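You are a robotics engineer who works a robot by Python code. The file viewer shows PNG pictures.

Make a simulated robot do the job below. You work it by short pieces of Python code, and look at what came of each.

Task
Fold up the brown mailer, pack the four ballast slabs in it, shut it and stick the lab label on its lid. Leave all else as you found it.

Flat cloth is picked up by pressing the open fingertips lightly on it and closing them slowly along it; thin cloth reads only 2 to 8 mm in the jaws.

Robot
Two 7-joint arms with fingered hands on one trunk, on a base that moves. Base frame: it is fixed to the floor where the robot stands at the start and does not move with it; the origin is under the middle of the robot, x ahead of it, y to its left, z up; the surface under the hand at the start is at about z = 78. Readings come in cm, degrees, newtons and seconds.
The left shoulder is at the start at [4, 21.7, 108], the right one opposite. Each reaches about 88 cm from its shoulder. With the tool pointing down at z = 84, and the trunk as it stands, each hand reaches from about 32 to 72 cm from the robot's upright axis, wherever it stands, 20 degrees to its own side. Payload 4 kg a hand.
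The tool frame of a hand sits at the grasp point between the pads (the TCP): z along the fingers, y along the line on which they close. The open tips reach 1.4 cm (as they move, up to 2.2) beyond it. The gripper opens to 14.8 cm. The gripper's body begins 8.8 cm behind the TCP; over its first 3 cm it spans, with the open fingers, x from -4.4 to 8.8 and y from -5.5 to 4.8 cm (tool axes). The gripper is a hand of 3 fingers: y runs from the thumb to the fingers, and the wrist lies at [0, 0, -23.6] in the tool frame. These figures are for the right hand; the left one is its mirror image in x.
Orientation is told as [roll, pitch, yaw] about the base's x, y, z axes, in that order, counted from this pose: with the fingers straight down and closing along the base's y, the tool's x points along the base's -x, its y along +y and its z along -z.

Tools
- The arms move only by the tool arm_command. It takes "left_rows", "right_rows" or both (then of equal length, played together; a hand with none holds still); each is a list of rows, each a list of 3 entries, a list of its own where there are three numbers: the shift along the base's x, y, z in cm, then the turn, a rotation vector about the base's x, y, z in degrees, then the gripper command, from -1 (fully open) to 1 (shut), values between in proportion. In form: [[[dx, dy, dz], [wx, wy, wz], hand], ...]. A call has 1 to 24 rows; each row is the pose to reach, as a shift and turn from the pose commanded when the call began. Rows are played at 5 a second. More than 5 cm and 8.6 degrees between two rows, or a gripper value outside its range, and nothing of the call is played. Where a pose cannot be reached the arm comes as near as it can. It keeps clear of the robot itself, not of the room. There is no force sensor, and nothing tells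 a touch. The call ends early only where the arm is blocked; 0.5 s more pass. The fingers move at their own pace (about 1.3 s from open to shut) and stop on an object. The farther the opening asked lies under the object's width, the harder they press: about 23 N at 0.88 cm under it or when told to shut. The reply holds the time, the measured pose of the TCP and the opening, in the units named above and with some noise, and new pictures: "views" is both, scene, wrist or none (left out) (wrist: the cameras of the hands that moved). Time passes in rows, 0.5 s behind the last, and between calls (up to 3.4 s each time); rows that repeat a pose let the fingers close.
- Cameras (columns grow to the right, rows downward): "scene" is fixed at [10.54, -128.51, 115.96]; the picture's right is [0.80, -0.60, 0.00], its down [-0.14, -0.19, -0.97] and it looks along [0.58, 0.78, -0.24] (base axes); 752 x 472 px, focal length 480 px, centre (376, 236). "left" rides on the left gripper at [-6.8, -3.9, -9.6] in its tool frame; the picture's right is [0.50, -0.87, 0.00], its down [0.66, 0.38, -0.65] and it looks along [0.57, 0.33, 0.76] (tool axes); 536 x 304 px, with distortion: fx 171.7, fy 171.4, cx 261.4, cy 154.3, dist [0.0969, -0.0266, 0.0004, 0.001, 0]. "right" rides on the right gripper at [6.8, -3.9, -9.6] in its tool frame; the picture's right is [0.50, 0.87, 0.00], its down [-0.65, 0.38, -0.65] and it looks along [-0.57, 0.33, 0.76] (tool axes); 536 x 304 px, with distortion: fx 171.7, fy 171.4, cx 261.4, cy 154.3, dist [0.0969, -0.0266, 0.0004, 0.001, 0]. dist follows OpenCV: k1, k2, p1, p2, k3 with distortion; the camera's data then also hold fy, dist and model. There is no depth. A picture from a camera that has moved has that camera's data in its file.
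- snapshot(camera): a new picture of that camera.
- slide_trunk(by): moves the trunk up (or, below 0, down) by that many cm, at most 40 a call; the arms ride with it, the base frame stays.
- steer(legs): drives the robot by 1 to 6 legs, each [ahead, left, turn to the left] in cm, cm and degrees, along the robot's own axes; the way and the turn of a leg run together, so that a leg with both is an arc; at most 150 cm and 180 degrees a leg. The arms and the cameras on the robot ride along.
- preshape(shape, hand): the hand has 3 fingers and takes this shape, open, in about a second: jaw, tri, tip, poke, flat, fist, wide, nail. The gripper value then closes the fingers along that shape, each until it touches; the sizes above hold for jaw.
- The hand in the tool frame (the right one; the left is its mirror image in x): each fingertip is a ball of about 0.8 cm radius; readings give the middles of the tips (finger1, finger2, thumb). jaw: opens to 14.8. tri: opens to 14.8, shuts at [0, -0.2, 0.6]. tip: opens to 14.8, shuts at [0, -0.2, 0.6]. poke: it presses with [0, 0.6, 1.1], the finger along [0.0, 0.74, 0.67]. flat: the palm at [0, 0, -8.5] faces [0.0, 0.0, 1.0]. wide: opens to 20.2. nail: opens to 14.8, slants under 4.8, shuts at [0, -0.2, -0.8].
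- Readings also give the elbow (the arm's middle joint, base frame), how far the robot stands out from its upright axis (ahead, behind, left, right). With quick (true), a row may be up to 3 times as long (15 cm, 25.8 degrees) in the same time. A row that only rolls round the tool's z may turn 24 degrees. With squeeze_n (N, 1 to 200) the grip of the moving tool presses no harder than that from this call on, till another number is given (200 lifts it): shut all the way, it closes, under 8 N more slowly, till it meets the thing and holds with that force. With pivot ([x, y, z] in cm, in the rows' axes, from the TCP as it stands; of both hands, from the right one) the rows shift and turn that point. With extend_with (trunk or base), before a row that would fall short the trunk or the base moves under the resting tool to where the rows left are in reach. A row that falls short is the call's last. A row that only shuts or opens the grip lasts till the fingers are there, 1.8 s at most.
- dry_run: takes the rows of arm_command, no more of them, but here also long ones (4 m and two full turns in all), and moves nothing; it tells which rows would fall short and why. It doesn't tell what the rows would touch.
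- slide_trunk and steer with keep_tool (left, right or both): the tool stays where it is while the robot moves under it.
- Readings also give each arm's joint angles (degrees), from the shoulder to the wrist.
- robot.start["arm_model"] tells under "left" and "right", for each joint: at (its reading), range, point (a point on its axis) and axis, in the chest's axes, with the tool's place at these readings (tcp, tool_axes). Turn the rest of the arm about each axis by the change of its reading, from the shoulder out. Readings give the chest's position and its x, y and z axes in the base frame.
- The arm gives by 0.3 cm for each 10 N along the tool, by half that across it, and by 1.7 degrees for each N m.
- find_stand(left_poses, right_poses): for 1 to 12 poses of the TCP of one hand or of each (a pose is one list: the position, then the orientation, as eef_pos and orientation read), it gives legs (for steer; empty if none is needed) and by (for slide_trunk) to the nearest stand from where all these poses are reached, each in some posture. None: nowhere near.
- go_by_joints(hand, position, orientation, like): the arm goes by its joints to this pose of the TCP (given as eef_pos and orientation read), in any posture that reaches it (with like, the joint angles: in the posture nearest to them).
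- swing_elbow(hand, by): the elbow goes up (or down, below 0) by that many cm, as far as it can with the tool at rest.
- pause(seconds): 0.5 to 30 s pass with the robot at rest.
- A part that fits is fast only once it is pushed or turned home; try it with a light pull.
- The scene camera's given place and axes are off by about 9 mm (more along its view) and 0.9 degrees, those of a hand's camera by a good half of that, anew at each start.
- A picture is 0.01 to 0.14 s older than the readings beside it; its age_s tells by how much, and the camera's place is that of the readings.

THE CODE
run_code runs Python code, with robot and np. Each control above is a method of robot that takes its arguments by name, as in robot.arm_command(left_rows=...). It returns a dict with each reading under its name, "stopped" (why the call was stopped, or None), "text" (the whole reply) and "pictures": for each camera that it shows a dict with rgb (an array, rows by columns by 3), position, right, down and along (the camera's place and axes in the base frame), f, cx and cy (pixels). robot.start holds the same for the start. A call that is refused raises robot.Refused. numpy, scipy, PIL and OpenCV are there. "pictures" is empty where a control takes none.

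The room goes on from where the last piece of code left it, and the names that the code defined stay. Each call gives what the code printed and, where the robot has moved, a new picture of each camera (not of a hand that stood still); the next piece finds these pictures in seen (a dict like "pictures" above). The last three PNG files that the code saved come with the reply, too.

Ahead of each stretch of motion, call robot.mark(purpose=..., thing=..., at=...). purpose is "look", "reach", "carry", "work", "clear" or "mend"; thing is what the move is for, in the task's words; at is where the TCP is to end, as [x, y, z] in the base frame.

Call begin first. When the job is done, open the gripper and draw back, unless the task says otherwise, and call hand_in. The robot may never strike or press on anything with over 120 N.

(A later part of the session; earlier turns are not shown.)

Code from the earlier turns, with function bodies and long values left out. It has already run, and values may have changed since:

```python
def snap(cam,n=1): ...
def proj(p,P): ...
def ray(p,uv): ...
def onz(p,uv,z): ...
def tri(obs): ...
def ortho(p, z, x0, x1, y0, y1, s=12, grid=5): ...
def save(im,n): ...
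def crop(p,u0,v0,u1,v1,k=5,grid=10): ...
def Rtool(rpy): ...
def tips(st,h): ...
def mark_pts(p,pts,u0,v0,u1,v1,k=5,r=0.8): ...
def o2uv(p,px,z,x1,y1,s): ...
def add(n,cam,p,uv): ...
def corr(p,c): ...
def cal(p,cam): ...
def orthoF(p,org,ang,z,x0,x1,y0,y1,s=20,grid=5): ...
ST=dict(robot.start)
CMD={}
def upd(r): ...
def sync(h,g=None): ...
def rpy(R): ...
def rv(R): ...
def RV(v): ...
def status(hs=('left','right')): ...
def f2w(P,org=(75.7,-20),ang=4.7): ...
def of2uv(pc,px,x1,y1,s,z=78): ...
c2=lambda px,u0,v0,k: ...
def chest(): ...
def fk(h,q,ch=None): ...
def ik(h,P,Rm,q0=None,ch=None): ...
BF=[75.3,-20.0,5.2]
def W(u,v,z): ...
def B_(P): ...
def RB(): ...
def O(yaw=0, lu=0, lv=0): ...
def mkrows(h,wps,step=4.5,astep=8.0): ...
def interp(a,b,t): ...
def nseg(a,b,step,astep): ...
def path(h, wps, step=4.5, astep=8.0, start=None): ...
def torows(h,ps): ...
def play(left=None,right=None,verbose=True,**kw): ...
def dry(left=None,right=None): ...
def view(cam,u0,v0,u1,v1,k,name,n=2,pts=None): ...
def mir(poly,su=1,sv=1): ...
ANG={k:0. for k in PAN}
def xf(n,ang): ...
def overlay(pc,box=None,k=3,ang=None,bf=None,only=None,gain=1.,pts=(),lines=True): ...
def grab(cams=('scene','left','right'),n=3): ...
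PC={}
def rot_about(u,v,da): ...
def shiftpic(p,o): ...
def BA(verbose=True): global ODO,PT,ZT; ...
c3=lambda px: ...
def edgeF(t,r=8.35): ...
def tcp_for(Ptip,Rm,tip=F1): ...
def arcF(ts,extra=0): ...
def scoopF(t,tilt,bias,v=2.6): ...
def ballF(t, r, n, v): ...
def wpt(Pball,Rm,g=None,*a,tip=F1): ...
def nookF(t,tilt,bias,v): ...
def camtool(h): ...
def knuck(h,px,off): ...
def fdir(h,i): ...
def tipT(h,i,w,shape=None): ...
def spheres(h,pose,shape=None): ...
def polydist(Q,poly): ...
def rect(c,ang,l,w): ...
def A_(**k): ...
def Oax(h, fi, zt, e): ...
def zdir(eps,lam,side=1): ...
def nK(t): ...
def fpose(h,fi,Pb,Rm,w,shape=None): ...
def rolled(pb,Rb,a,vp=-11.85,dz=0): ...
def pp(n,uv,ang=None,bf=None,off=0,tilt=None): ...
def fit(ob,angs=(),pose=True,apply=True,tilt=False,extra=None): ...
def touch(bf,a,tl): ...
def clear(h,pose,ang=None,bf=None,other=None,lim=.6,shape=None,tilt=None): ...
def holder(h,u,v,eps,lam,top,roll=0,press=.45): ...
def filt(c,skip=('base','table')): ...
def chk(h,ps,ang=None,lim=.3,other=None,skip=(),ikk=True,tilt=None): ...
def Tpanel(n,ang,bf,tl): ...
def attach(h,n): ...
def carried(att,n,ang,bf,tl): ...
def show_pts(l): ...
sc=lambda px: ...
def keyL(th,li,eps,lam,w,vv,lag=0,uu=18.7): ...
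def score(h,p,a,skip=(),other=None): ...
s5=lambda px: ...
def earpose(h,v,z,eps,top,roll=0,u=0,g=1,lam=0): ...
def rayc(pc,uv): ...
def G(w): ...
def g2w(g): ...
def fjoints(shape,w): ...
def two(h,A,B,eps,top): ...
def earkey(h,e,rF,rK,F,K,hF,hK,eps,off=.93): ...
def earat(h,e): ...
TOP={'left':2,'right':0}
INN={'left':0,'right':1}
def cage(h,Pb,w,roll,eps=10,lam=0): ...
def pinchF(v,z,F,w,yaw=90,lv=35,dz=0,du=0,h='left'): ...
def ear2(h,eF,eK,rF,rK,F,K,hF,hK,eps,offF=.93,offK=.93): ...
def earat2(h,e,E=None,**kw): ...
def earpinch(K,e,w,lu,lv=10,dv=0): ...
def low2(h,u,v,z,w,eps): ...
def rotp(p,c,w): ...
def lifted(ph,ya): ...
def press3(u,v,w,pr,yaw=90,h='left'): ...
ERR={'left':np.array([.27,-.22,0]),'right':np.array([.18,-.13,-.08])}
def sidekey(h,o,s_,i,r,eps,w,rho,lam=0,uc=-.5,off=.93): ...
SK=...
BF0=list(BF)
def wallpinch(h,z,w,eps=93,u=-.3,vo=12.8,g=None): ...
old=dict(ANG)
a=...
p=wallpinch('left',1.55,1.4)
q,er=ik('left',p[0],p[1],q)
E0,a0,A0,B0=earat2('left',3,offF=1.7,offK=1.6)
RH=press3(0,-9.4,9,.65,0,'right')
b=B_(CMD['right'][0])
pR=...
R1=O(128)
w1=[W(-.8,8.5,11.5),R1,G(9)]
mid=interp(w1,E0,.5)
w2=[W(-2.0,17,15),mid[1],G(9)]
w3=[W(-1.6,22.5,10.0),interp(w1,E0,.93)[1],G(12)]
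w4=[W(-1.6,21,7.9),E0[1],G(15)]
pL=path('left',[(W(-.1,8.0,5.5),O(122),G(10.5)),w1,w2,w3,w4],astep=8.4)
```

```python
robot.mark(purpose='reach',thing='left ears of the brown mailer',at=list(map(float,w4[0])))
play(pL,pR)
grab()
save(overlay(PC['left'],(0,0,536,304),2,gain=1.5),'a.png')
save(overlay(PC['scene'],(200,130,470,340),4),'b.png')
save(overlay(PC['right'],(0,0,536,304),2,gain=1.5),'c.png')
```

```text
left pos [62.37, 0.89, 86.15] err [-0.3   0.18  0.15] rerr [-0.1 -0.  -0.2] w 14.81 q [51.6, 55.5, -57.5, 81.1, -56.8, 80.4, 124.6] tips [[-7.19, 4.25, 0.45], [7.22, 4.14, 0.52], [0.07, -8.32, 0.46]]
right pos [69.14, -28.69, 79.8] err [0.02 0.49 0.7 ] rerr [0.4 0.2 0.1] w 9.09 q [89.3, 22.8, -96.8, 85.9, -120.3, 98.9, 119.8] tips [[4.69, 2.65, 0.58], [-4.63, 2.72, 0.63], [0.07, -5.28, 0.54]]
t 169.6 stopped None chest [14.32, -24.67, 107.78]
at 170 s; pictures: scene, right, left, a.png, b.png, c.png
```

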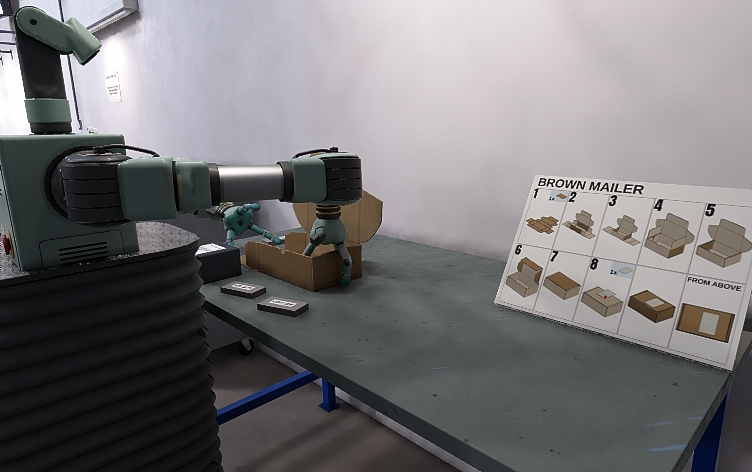

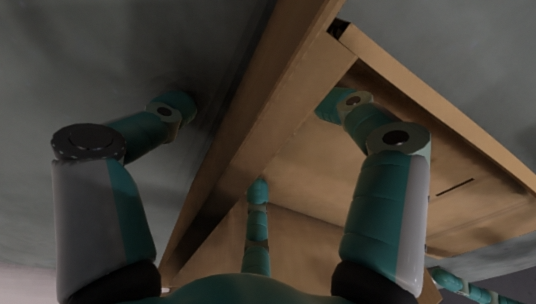

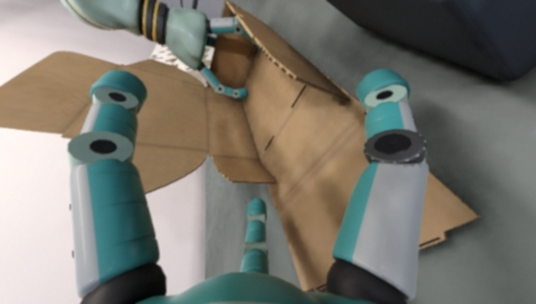

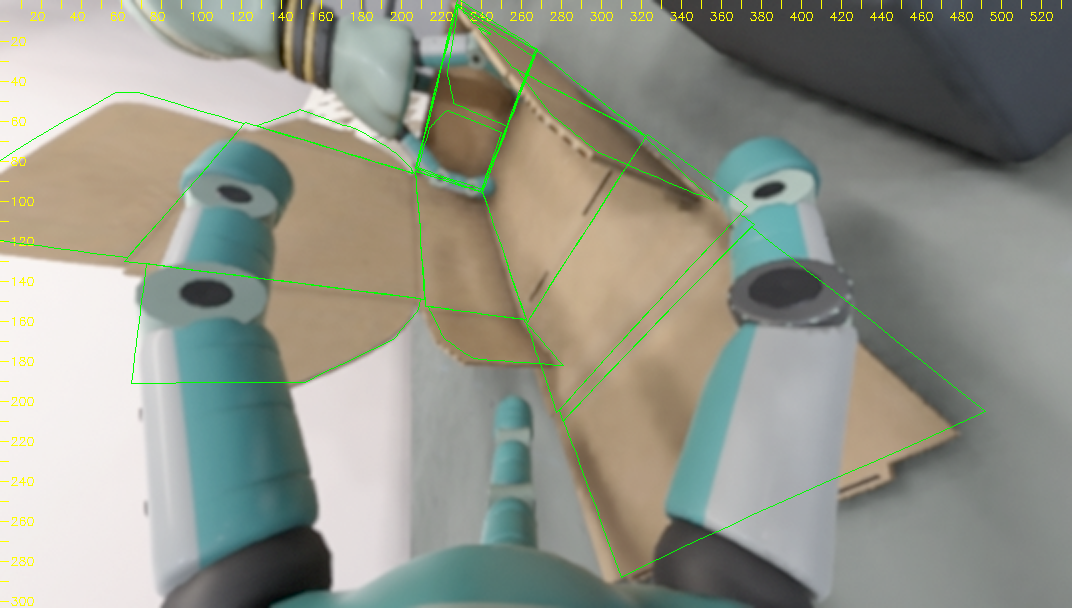

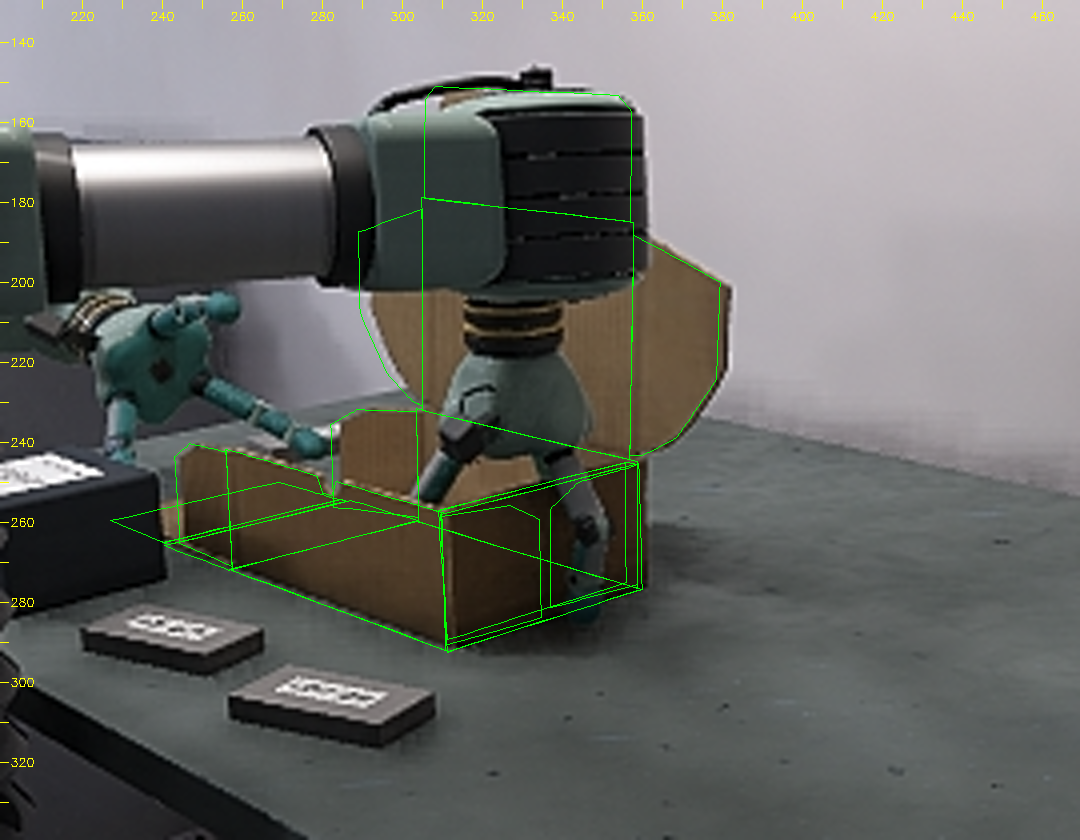

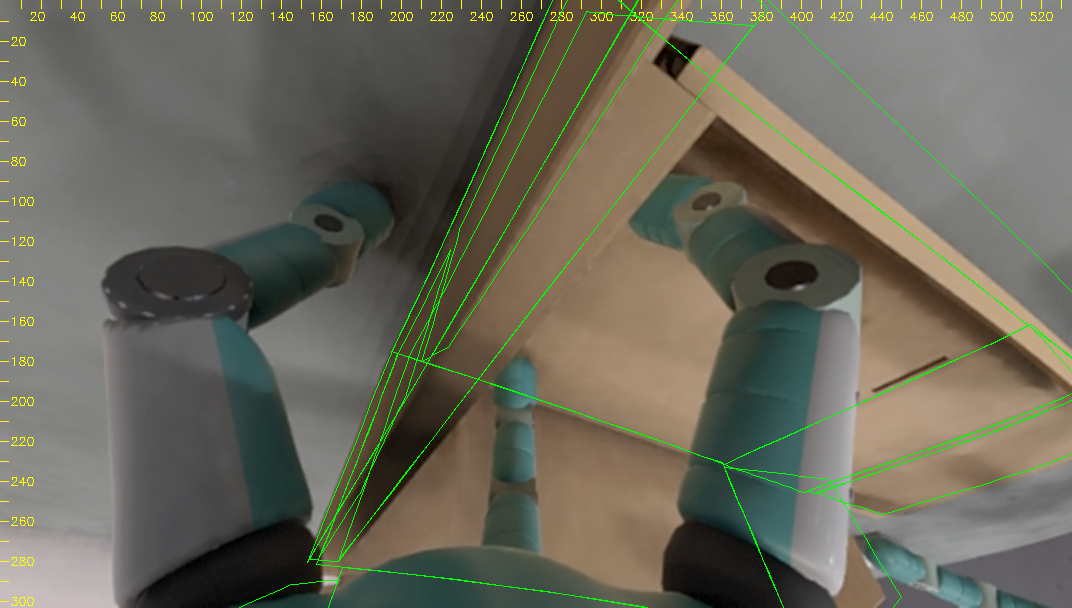

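```python
save(overlay(PC['left'],(190,0,400,200),5,gain=1.5,lines=False),'a.png')
save(overlay(PC['left'],(190,0,400,200),5,gain=1.5),'b.png')
save(overlay(PC['left'],(280,150,520,304),4,gain=1.5),'c.png')
```

```text
at 170 s; pictures: a.png, b.png, c.png
```

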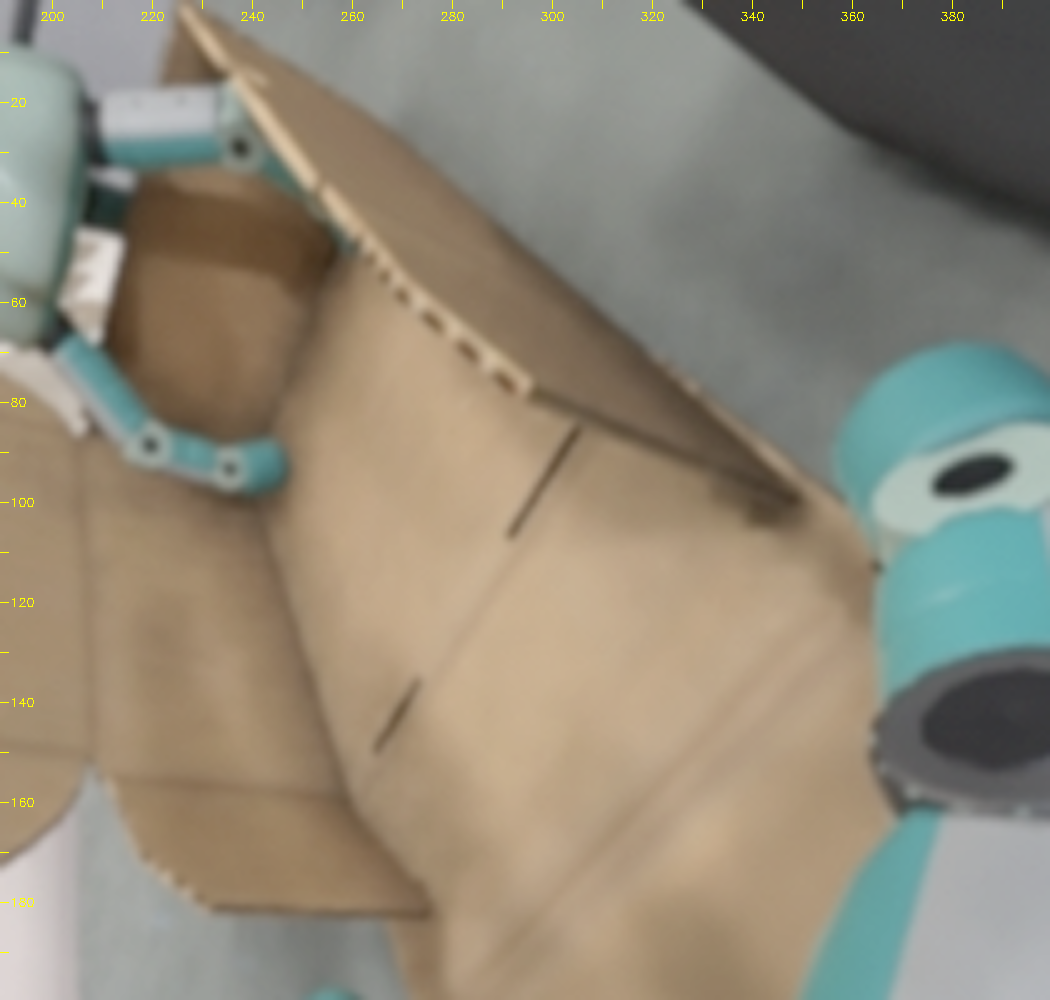

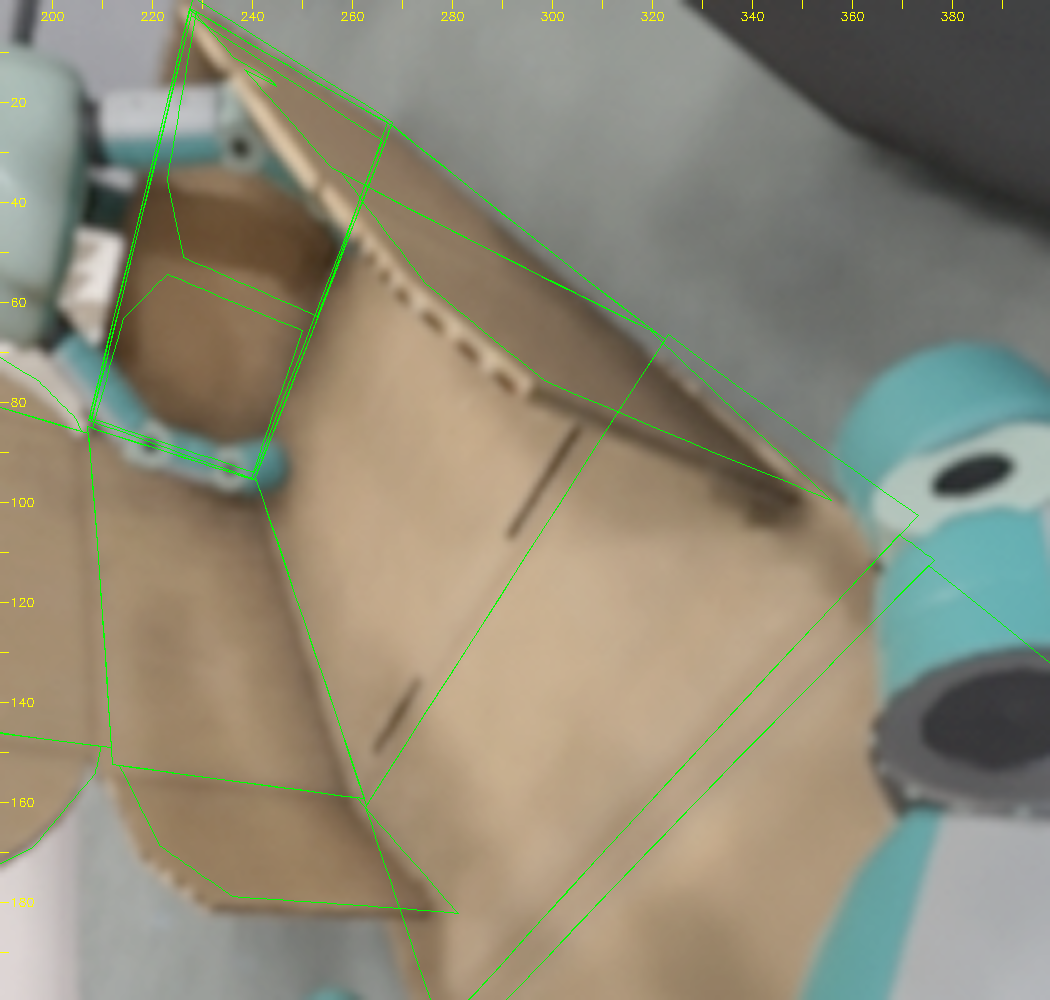

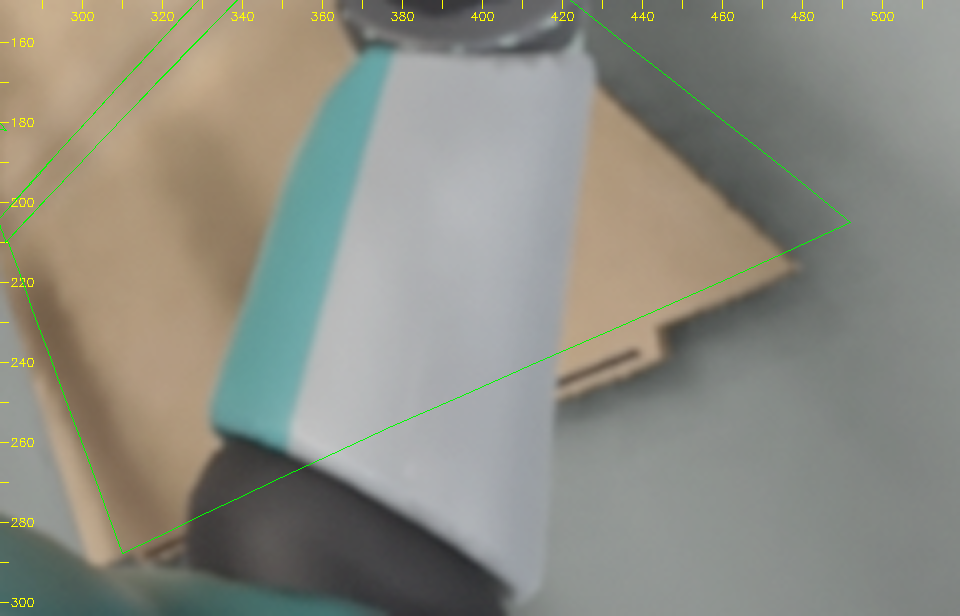

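```python
a_=lambda p:c2(p,190,0,5);c_=lambda p:c2(p,280,150,4);s_=lambda p:c2(p,200,130,4)
ob=[('base',(-5.6,11.3),'left',a_((579,428))),('base',(-2.45,11.3),'left',a_((510,538))),('base',(2.45,11.3),'left',a_((420,680))),('base',(5.6,11.3),'left',a_((376,752))),
('eFL',(-8.05,18.9),'left',a_((800,500))),('eFL',(-14.3,18.9),'left',a_((532,393))),('eKL',(8.05,18.9),'left',a_((432,914))),('eKL',(14.3,18.9),'left',a_((210,908))),
('iL',(-7.2,28.95),'left',c_((800,266))),('iL',(7.2,28.95),'left',c_((92,565))),('F',(-16.1,-11.55),'left',a_((185,8))),('lid',(16.1,10.8),'left',a_((92,765))),
('base',(-7.75,-11.85),'scene',s_((447,651))),('flR',(28.2,-18.4),'scene',s_((731,287))),('base',(7.75,-11.85),'scene',s_((647,585)))]
fit(ob,angs=('eFL','eKL','F','K','lid'))
save(overlay(PC['left'],(0,0,536,304),2,gain=1.5),'a.png')
save(overlay(PC['scene'],(200,130,470,340),4),'b.png')
save(overlay(PC['right'],(0,0,536,304),2,gain=1.5),'c.png')
print(B_(tips(ST,'left')),B_(tips(ST,'right')))
```

```text
[ 67.75 -19.76   8.08] [0. 0. 0.] {'eFL': 0.8, 'eKL': 23.1, 'F': 91.1, 'K': 83.4, 'lid': 2.3} [2.5 2.2 2.1 1.7 5.5 1.5 2.  0.4 2.5 3.8 1.  2.3 0.3 1.5 1.5]
[[-2.93893691 18.7582498  16.03256136]
 [ 5.04383573 21.52116469  4.35751351]
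 [-9.2817223  21.95163723  3.37223157]] [[ -4.613384    -6.4566084    1.14670092]
 [  4.70417864  -6.23638141   1.08092444]
 [  0.13352147 -14.31136745   1.12327516]]
at 170 s; pictures: a.png, b.png, c.png
```

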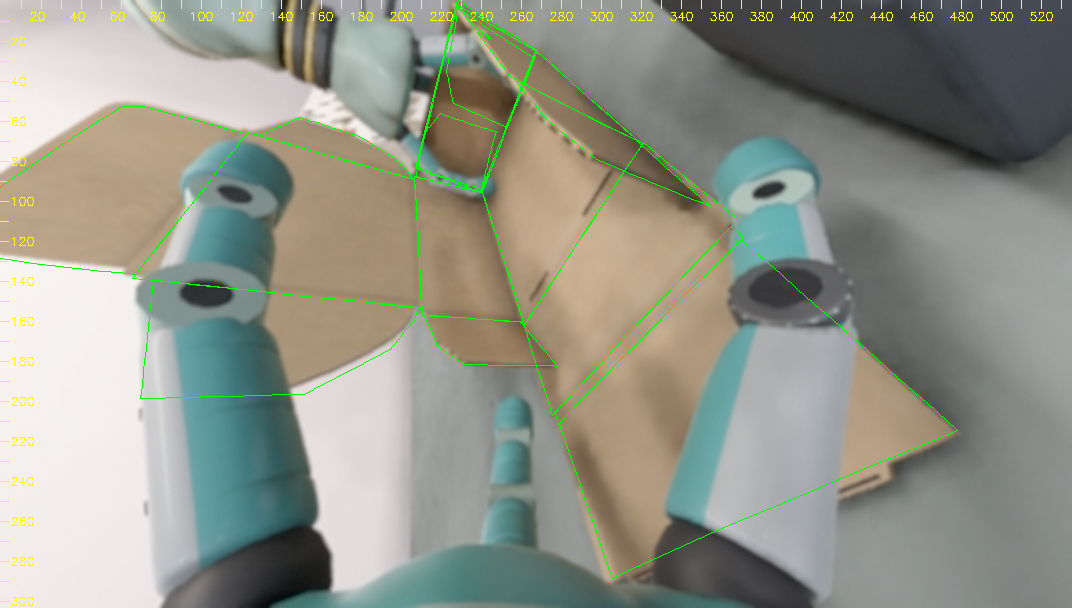

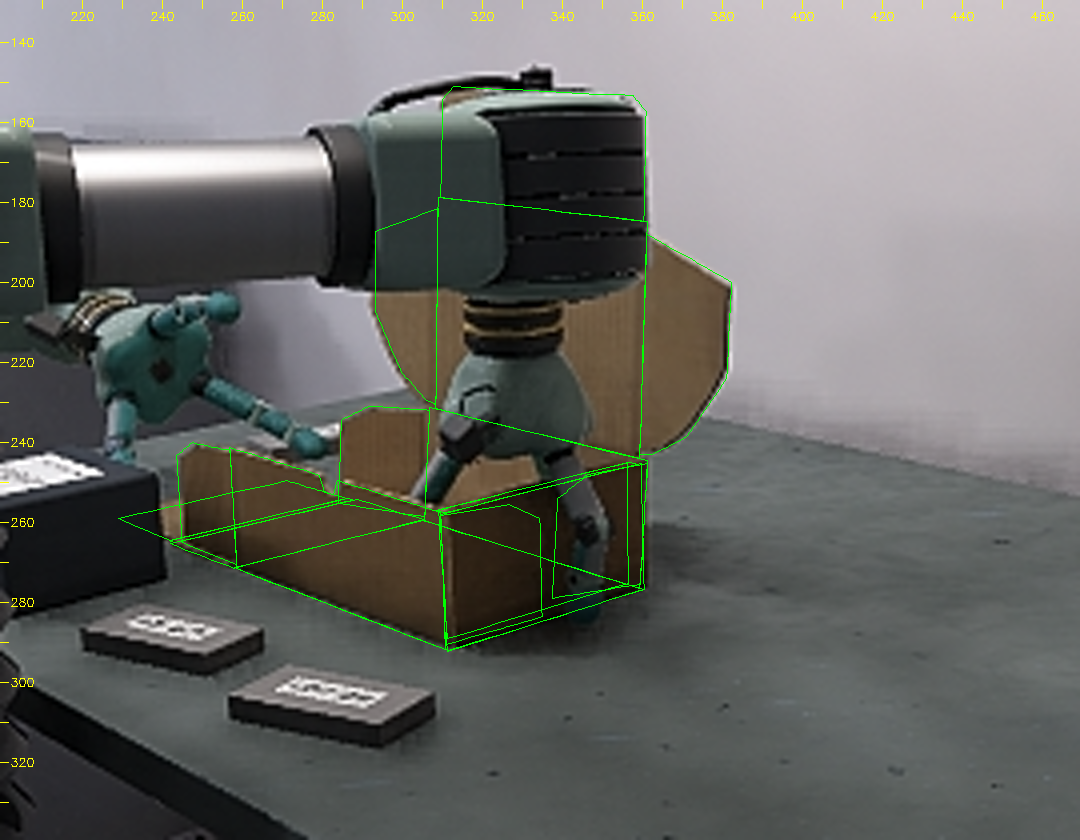

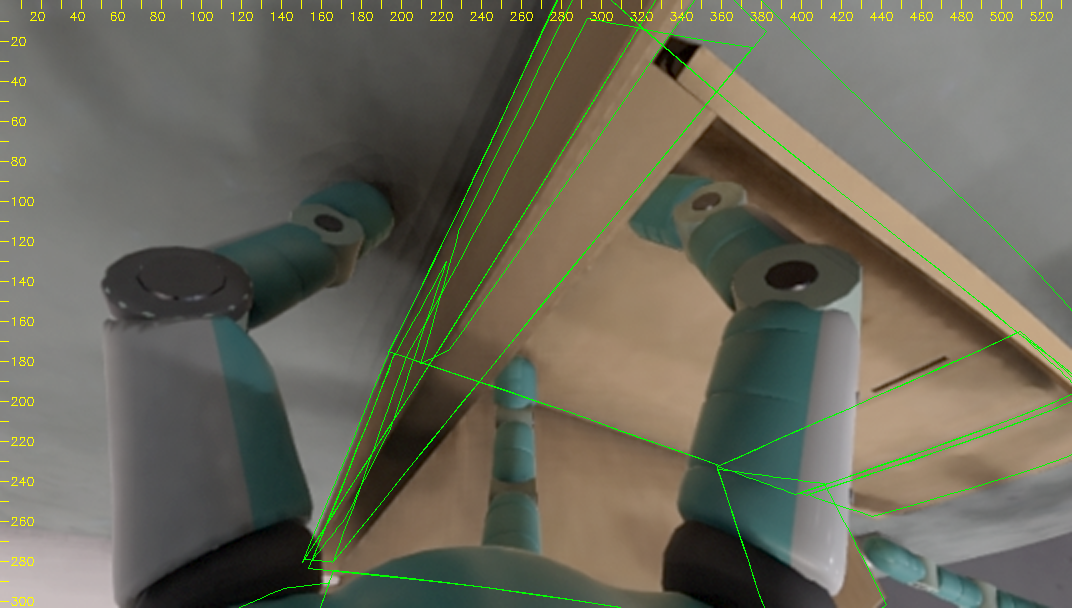

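```python
ERR['left']=np.array([.29,-.2,-.12])
def wE(p,h='left'): return [p[0]+ERR[h],p[1],p[2]]
S0=wE(ear2('left',1,23,6.3,5.7,91.5,84,2.2,3.3,14,1.6,1.5)[0])
print(g2w(S0[2]),B_(S0[0]))
Vv=RB()@np.array([0,1.,0]);Uu=RB()@np.array([1.,0,0]);Zz=np.array([0,0,1.])
pa=path('left',[(S0[0]+Vv*2.8+Zz*.3,S0[1],S0[2]),(S0[0]+Vv*1.4,None,None),(S0[0],None,None)])
chk('left',pa,lim=.6,other=[CMD['right']])
pf=[wE(earat2('left',e)[0]) for e in (7,12,18,24,30,37,45,52,60)]
print([round(g2w(p[2]),1) for p in pf])
robot.mark(purpose='work',thing='left ears of the brown mailer',at=list(map(float,pf[-1][0])))
play(pa+pf)
grab()
save(overlay(PC['left'],(100,0,460,260),3,gain=1.5,ang=A_(eFL=60,eKL=64,K=88)),'a.png')
save(overlay(PC['scene'],(200,130,470,340),4,ang=A_(eFL=60,eKL=64,K=88)),'b.png')
```

```text
17.29241843616991 [-1.06004938 15.99708457  7.34644889]
1 {'thtip/eFL': 0.4} 
2 {'thmid/eFL': 0.1, 'thdist/eFL': 0.1, 'thtip/eFL': 0.4} 
last q [ 53.2  48.8 -59.   80.3 -58.7  74.8 129.5]
[14.4, 13.4, 12.3, 11.2, 10.1, 9.1, 8.1, 7.4, 6.8]
left pos [65.31, -4.79, 84.14] err [-0.23  0.37  0.09] rerr [ 0.1 -0.1  0. ] w 7.11 q [51.1, 46.5, -57.4, 77.3, -57.9, 76.3, 118.6] tips [[-3.59, 2.16, 0.62], [3.78, 2.19, 0.61], [-0.04, -4.41, 0.55]]
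t 172.6 stopped None chest [14.32, -24.66, 107.78]
at 173 s; pictures: scene, left, a.png, b.png
```

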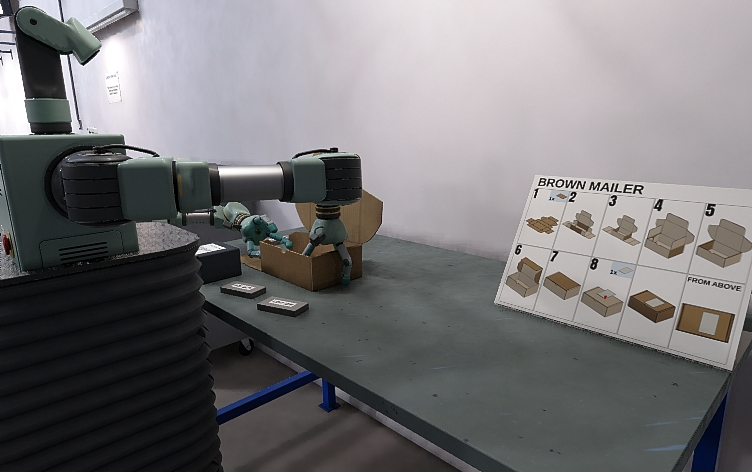

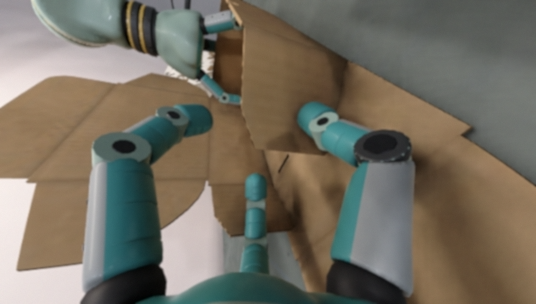

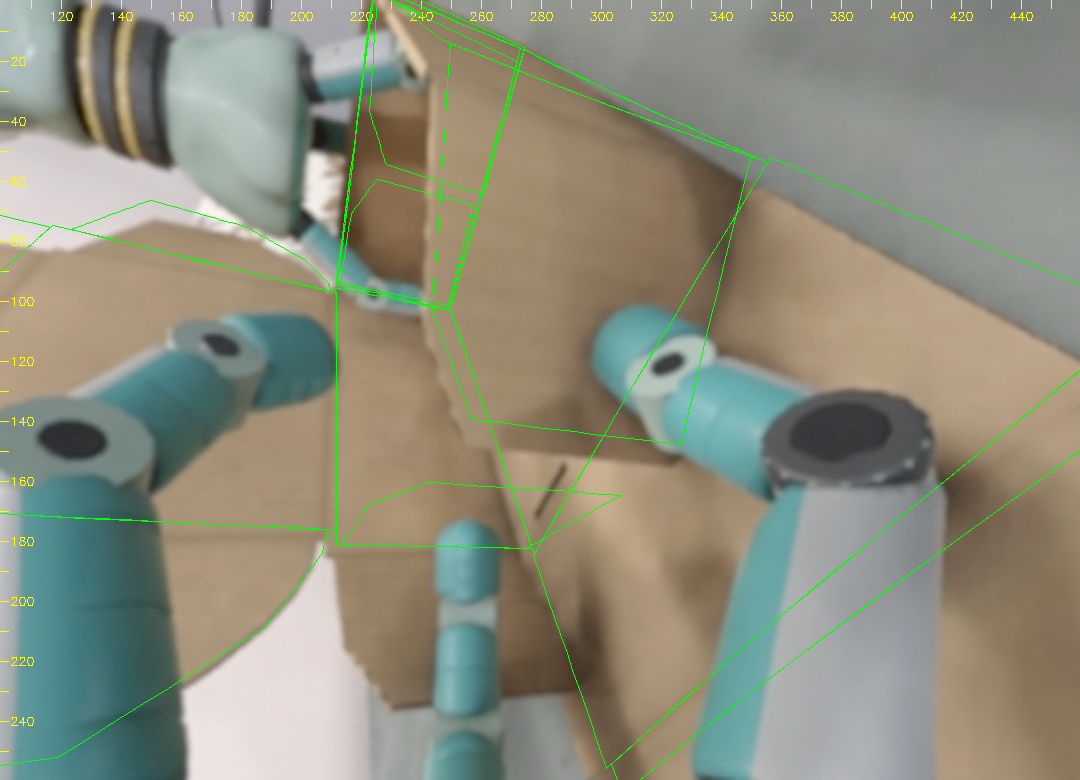

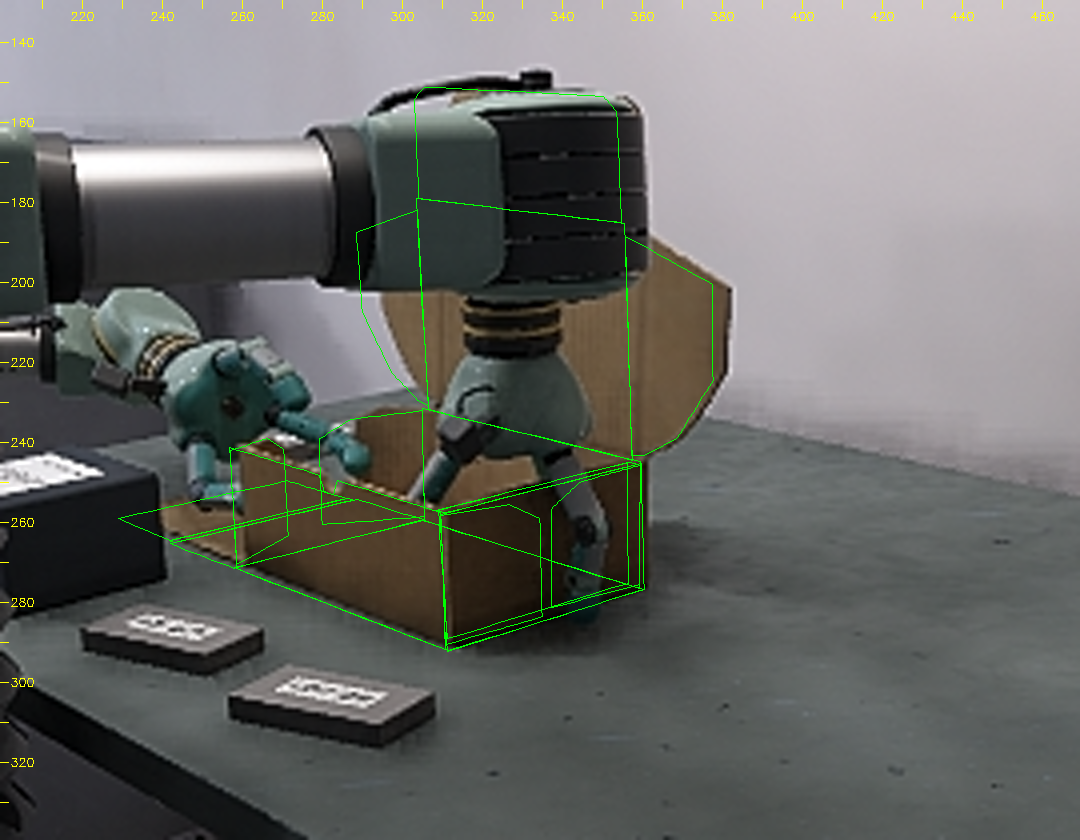

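```python
save(overlay(PC['left'],(190,130,360,260),6,gain=1.6,lines=False),'a.png')
save(overlay(PC['left'],(320,30,536,200),5,gain=1.6,lines=False),'b.png')
save(overlay(PC['right'],(380,150,536,304),6,gain=1.8,lines=False),'c.png')
print(B_(tips(ST,'left')),B_(tips(ST,'right')))
```

```text
[[-1.07095283 13.76534382  9.96454918]
 [ 3.81769506 14.78056956  4.54344795]
 [-3.6595866  15.23607118  3.11559041]] [[ -4.45326183  -6.26079719   1.14727583]
 [  4.55846473  -6.32138347   1.10022476]
 [  0.09173554 -14.25625858   1.08327516]]
at 173 s; pictures: a.png, b.png, c.png
```

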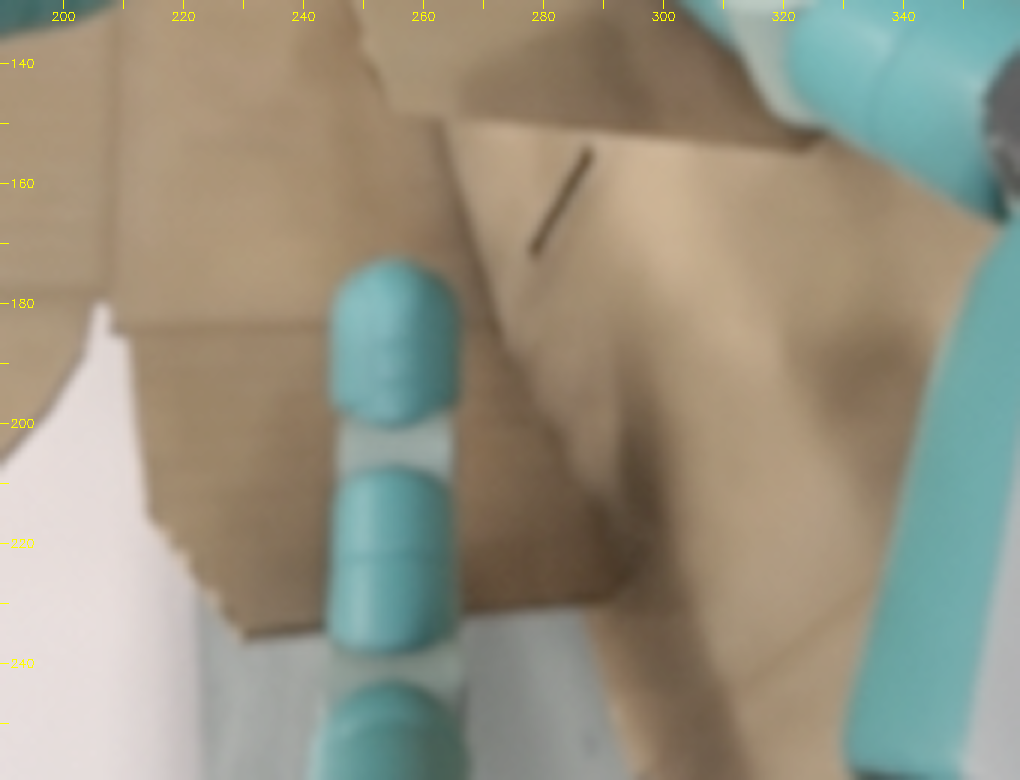

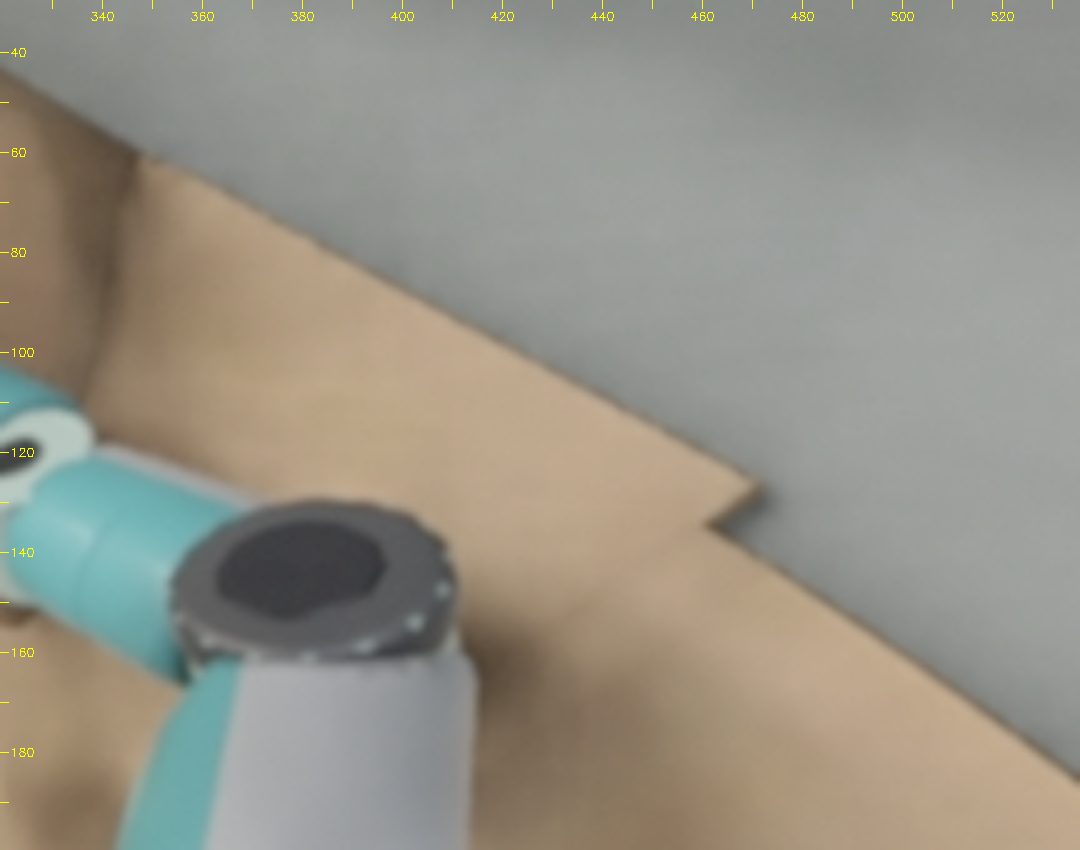

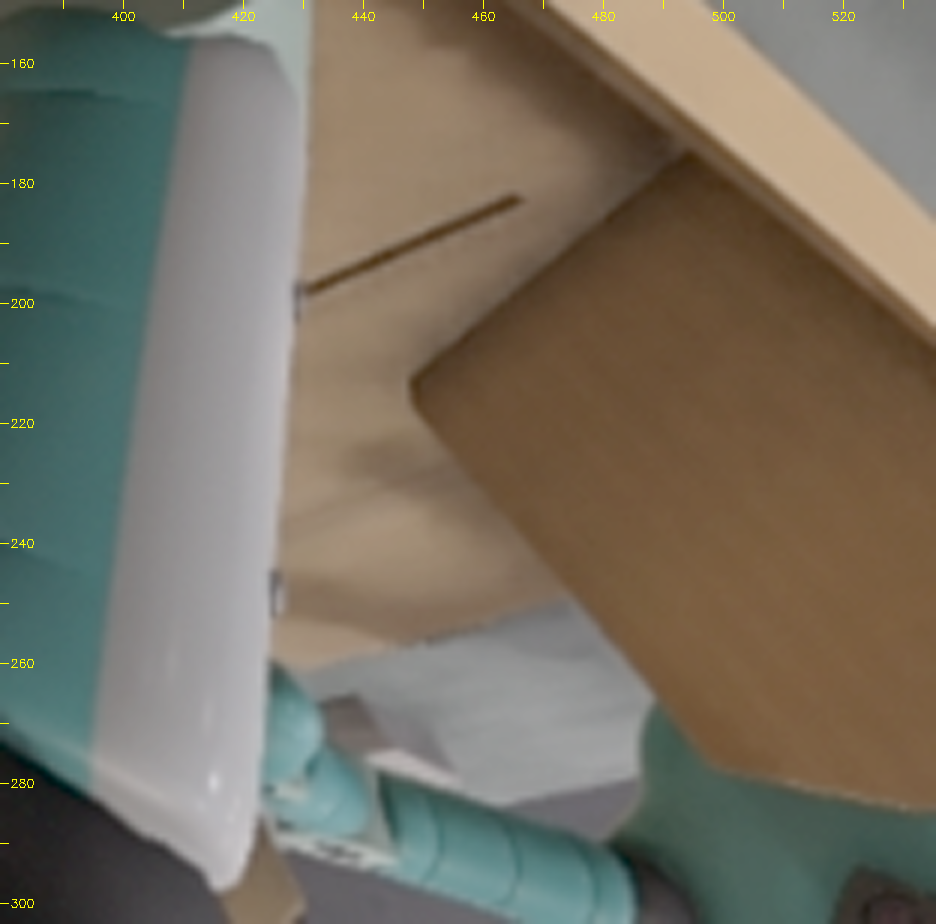

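```python
a_=lambda p:c2(p,190,130,6);b_=lambda p:c2(p,320,30,5);c_=lambda p:c2(p,380,150,6)
ob=[('base',(2.45,11.3),'left',a_((591,146))),('base',(5.6,11.3),'left',a_((533,256))),
('eFL',(-8.05,18.9),'left',a_((808,152))),('eFL',(-14.3,18.9),'left',a_((392,115))),('eKL',(8.05,18.9),'left',a_((625,600))),('eKL',(14.3,18.9),'left',a_((243,642))),
('K',(16.1,11.55),'left',a_((112,332))),('lid',(16.1,10.8),'left',a_((100,300))),('oL',(-7.85,20.2),'left',b_((768,488))),('oL',(-7.85,11.85),'left',b_((142,152))),
('base',(-5.6,11.3),'right',c_((522,198))),('eFL',(-8.05,18.9),'right',c_((410,380))),('eFL',(-14.3,18.9),'right',c_((712,768))),
('base',(-7.75,-11.85),'scene',s_((447,651))),('flR',(28.2,-18.4),'scene',s_((731,287))),('base',(7.75,-11.85),'scene',s_((647,585)))]
BF1=list(BF);ANG.update(eFL=57,eKL=10)
fit(ob,angs=('eFL','eKL','F','K','lid'))
save(overlay(PC['left'],(0,0,536,304),2,gain=1.5),'a.png')
print(B_(tips(ST,'left')),B_(pp('eKL',[(8.05,18.9),(11,18.9),(14.3,18.9)])))
for w in (14.4,14.8,16,17.3,18.5,20.2): print(w,fjoints('wide',w).round(1).tolist())
```

```text
[ 67.93 -19.7    6.13] [0. 0. 0.] {'eFL': 56.6, 'eKL': 16.7, 'F': 91.0, 'K': 84.0, 'lid': 0.5} [2.9 2.1 1.4 1.1 2.3 1.2 2.2 4.3 5.9 5.3 2.1 2.7 0.5 1.4 1.2 1.8]
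[[-1.71947936 13.6763691   9.96454918]
 [ 3.1318908  14.85694905  4.54344795]
 [-4.35654348 15.05838091  3.11559041]] [[ 5.67936634 18.58949282  0.64011262]
 [ 5.98886792 18.58949282  3.57383189]
 [ 6.33509004 18.58949282  6.85561955]]
14.4 [[3.4, -9.3], [6.7, -5.1], [7.8, -1.9], [8.0, 0.6]]
14.8 [[3.4, -9.3], [6.8, -5.1], [7.9, -1.9], [8.2, 0.6]]
16 [[3.4, -9.3], [7.0, -5.2], [8.4, -2.2], [8.8, 0.2]]
17.3 [[3.4, -9.3], [7.3, -5.4], [9.0, -2.5], [9.5, -0.3]]
18.5 [[3.4, -9.3], [7.5, -5.5], [9.5, -2.8], [10.2, -0.7]]
20.2 [[3.4, -9.3], [7.9, -5.7], [10.3, -3.2], [11.0, -1.2]]
at 173 s; pictures: a.png
```

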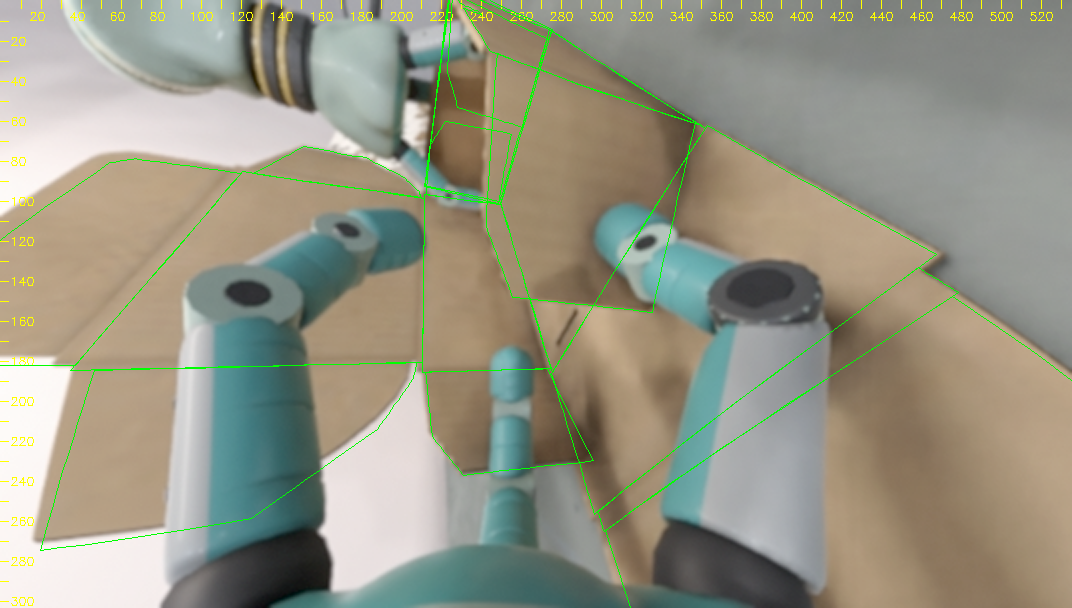

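```python
Vv=RB()@np.array([0,1.,0]);Uu=RB()@np.array([1.,0,0])
EK3=np.array([[10,17,6.0,5.8,91.2,85,2.4,3.3,14],[18,23,6.0,5.7,91.5,86,2.4,3.4,14],[30,34,5.9,5.5,91.5,87,2.6,3.6,13],[45,47,5.6,5.3,91.5,88,3,4,12],[60,61,5.3,5.1,91,88,3.2,4.2,11],[75,75,5,4.9,91,88,3.2,4.3,10],[90,90,4.8,4.8,91,88,3.2,4.3,10],[105,105,4.7,4.7,91,88,3.2,4.3,10],[120,120,4.75,4.75,91,88,3.2,4.3,10],[140,141,4.9,4.9,91,87,3.2,4.3,10]])
S1,a1,A1,B1=earat2('left',10,EK3,offF=1.6,offK=1.65);S1=wE(S1);print(A1,B1,g2w(S1[2]))
T=lambda A,B,e=14: wE(two('left',A,B,e,0))
pa=[T((-5.2,16.5,3),(3.0,16.3,4.3),12),T((-6.6,18,2.8),(2.8,18,4),13),T((-7.6,19.7,2.7),(3.0,19.8,3.8)),T((-8.0,20.6,2.6),(4.5,20.8,3.6)),T((-8.2,20.6,2.6),(6.5,20.8,3.5))]
hi=[S1[0]+Vv*3.0,S1[1],S1[2]]
pa+=[hi,hi,[S1[0]+Vv*1.5,S1[1],S1[2]],S1]
print([round(g2w(p[2]),1) for p in pa])
chk('left',pa,A_(eFL=10),lim=.5)
robot.mark(purpose='mend',thing='left ears of the brown mailer',at=list(map(float,S1[0])))
play(pa)
grab()
ANG.update(eFL=10)
save(overlay(PC['left'],(100,0,460,260),3,gain=1.5),'a.png')
save(overlay(PC['scene'],(220,190,340,290),8),'b.png')
print(B_(tips(ST,'left')))
```

```text
[-8.23342446 17.7366836   2.53065277] [ 7.92020938 17.5789809   3.41771407] 16.96151579281197
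[8.0, 9.3, 10.7, 12.9, 15.4, 17.0, 17.0, 17.0, 17.0]
0 {'thmid/eFL': -0.3, 'thdist/eFL': 0.4} 
1 {'thmid/eFL': 0.1, 'thdist/eFL': -0.8, 'thtip/eFL': -0.6} 
2 {'thtip/eFL': 0.2} 
8 {'thmid/eFL': 0.3, 'thdist/eFL': 0.3, 'thtip/eFL': 0.4} 
last q [ 55.7  46.2 -60.2  73.9 -59.7  79.7 126.8]
left pos [65.73, -3.39, 85.51] err [-0.32  0.25  0.07] rerr [ 0.1  0.1 -0.4] w 16.74 q [55.5, 47.6, -60.2, 76.1, -59.2, 79.1, 127.3] tips [[-7.98, 4.57, 0.01], [8.04, 4.58, 0.03], [-0.03, -9.33, -0.19]]
t 175.0 stopped None chest [14.31, -24.66, 107.78]
[[-0.99086066 14.21174139 16.31273308]
 [ 7.79264449 17.41384327  3.30360241]
 [-8.26439684 17.89833042  2.53023575]]
at 175 s; pictures: scene, left, a.png, b.png
```

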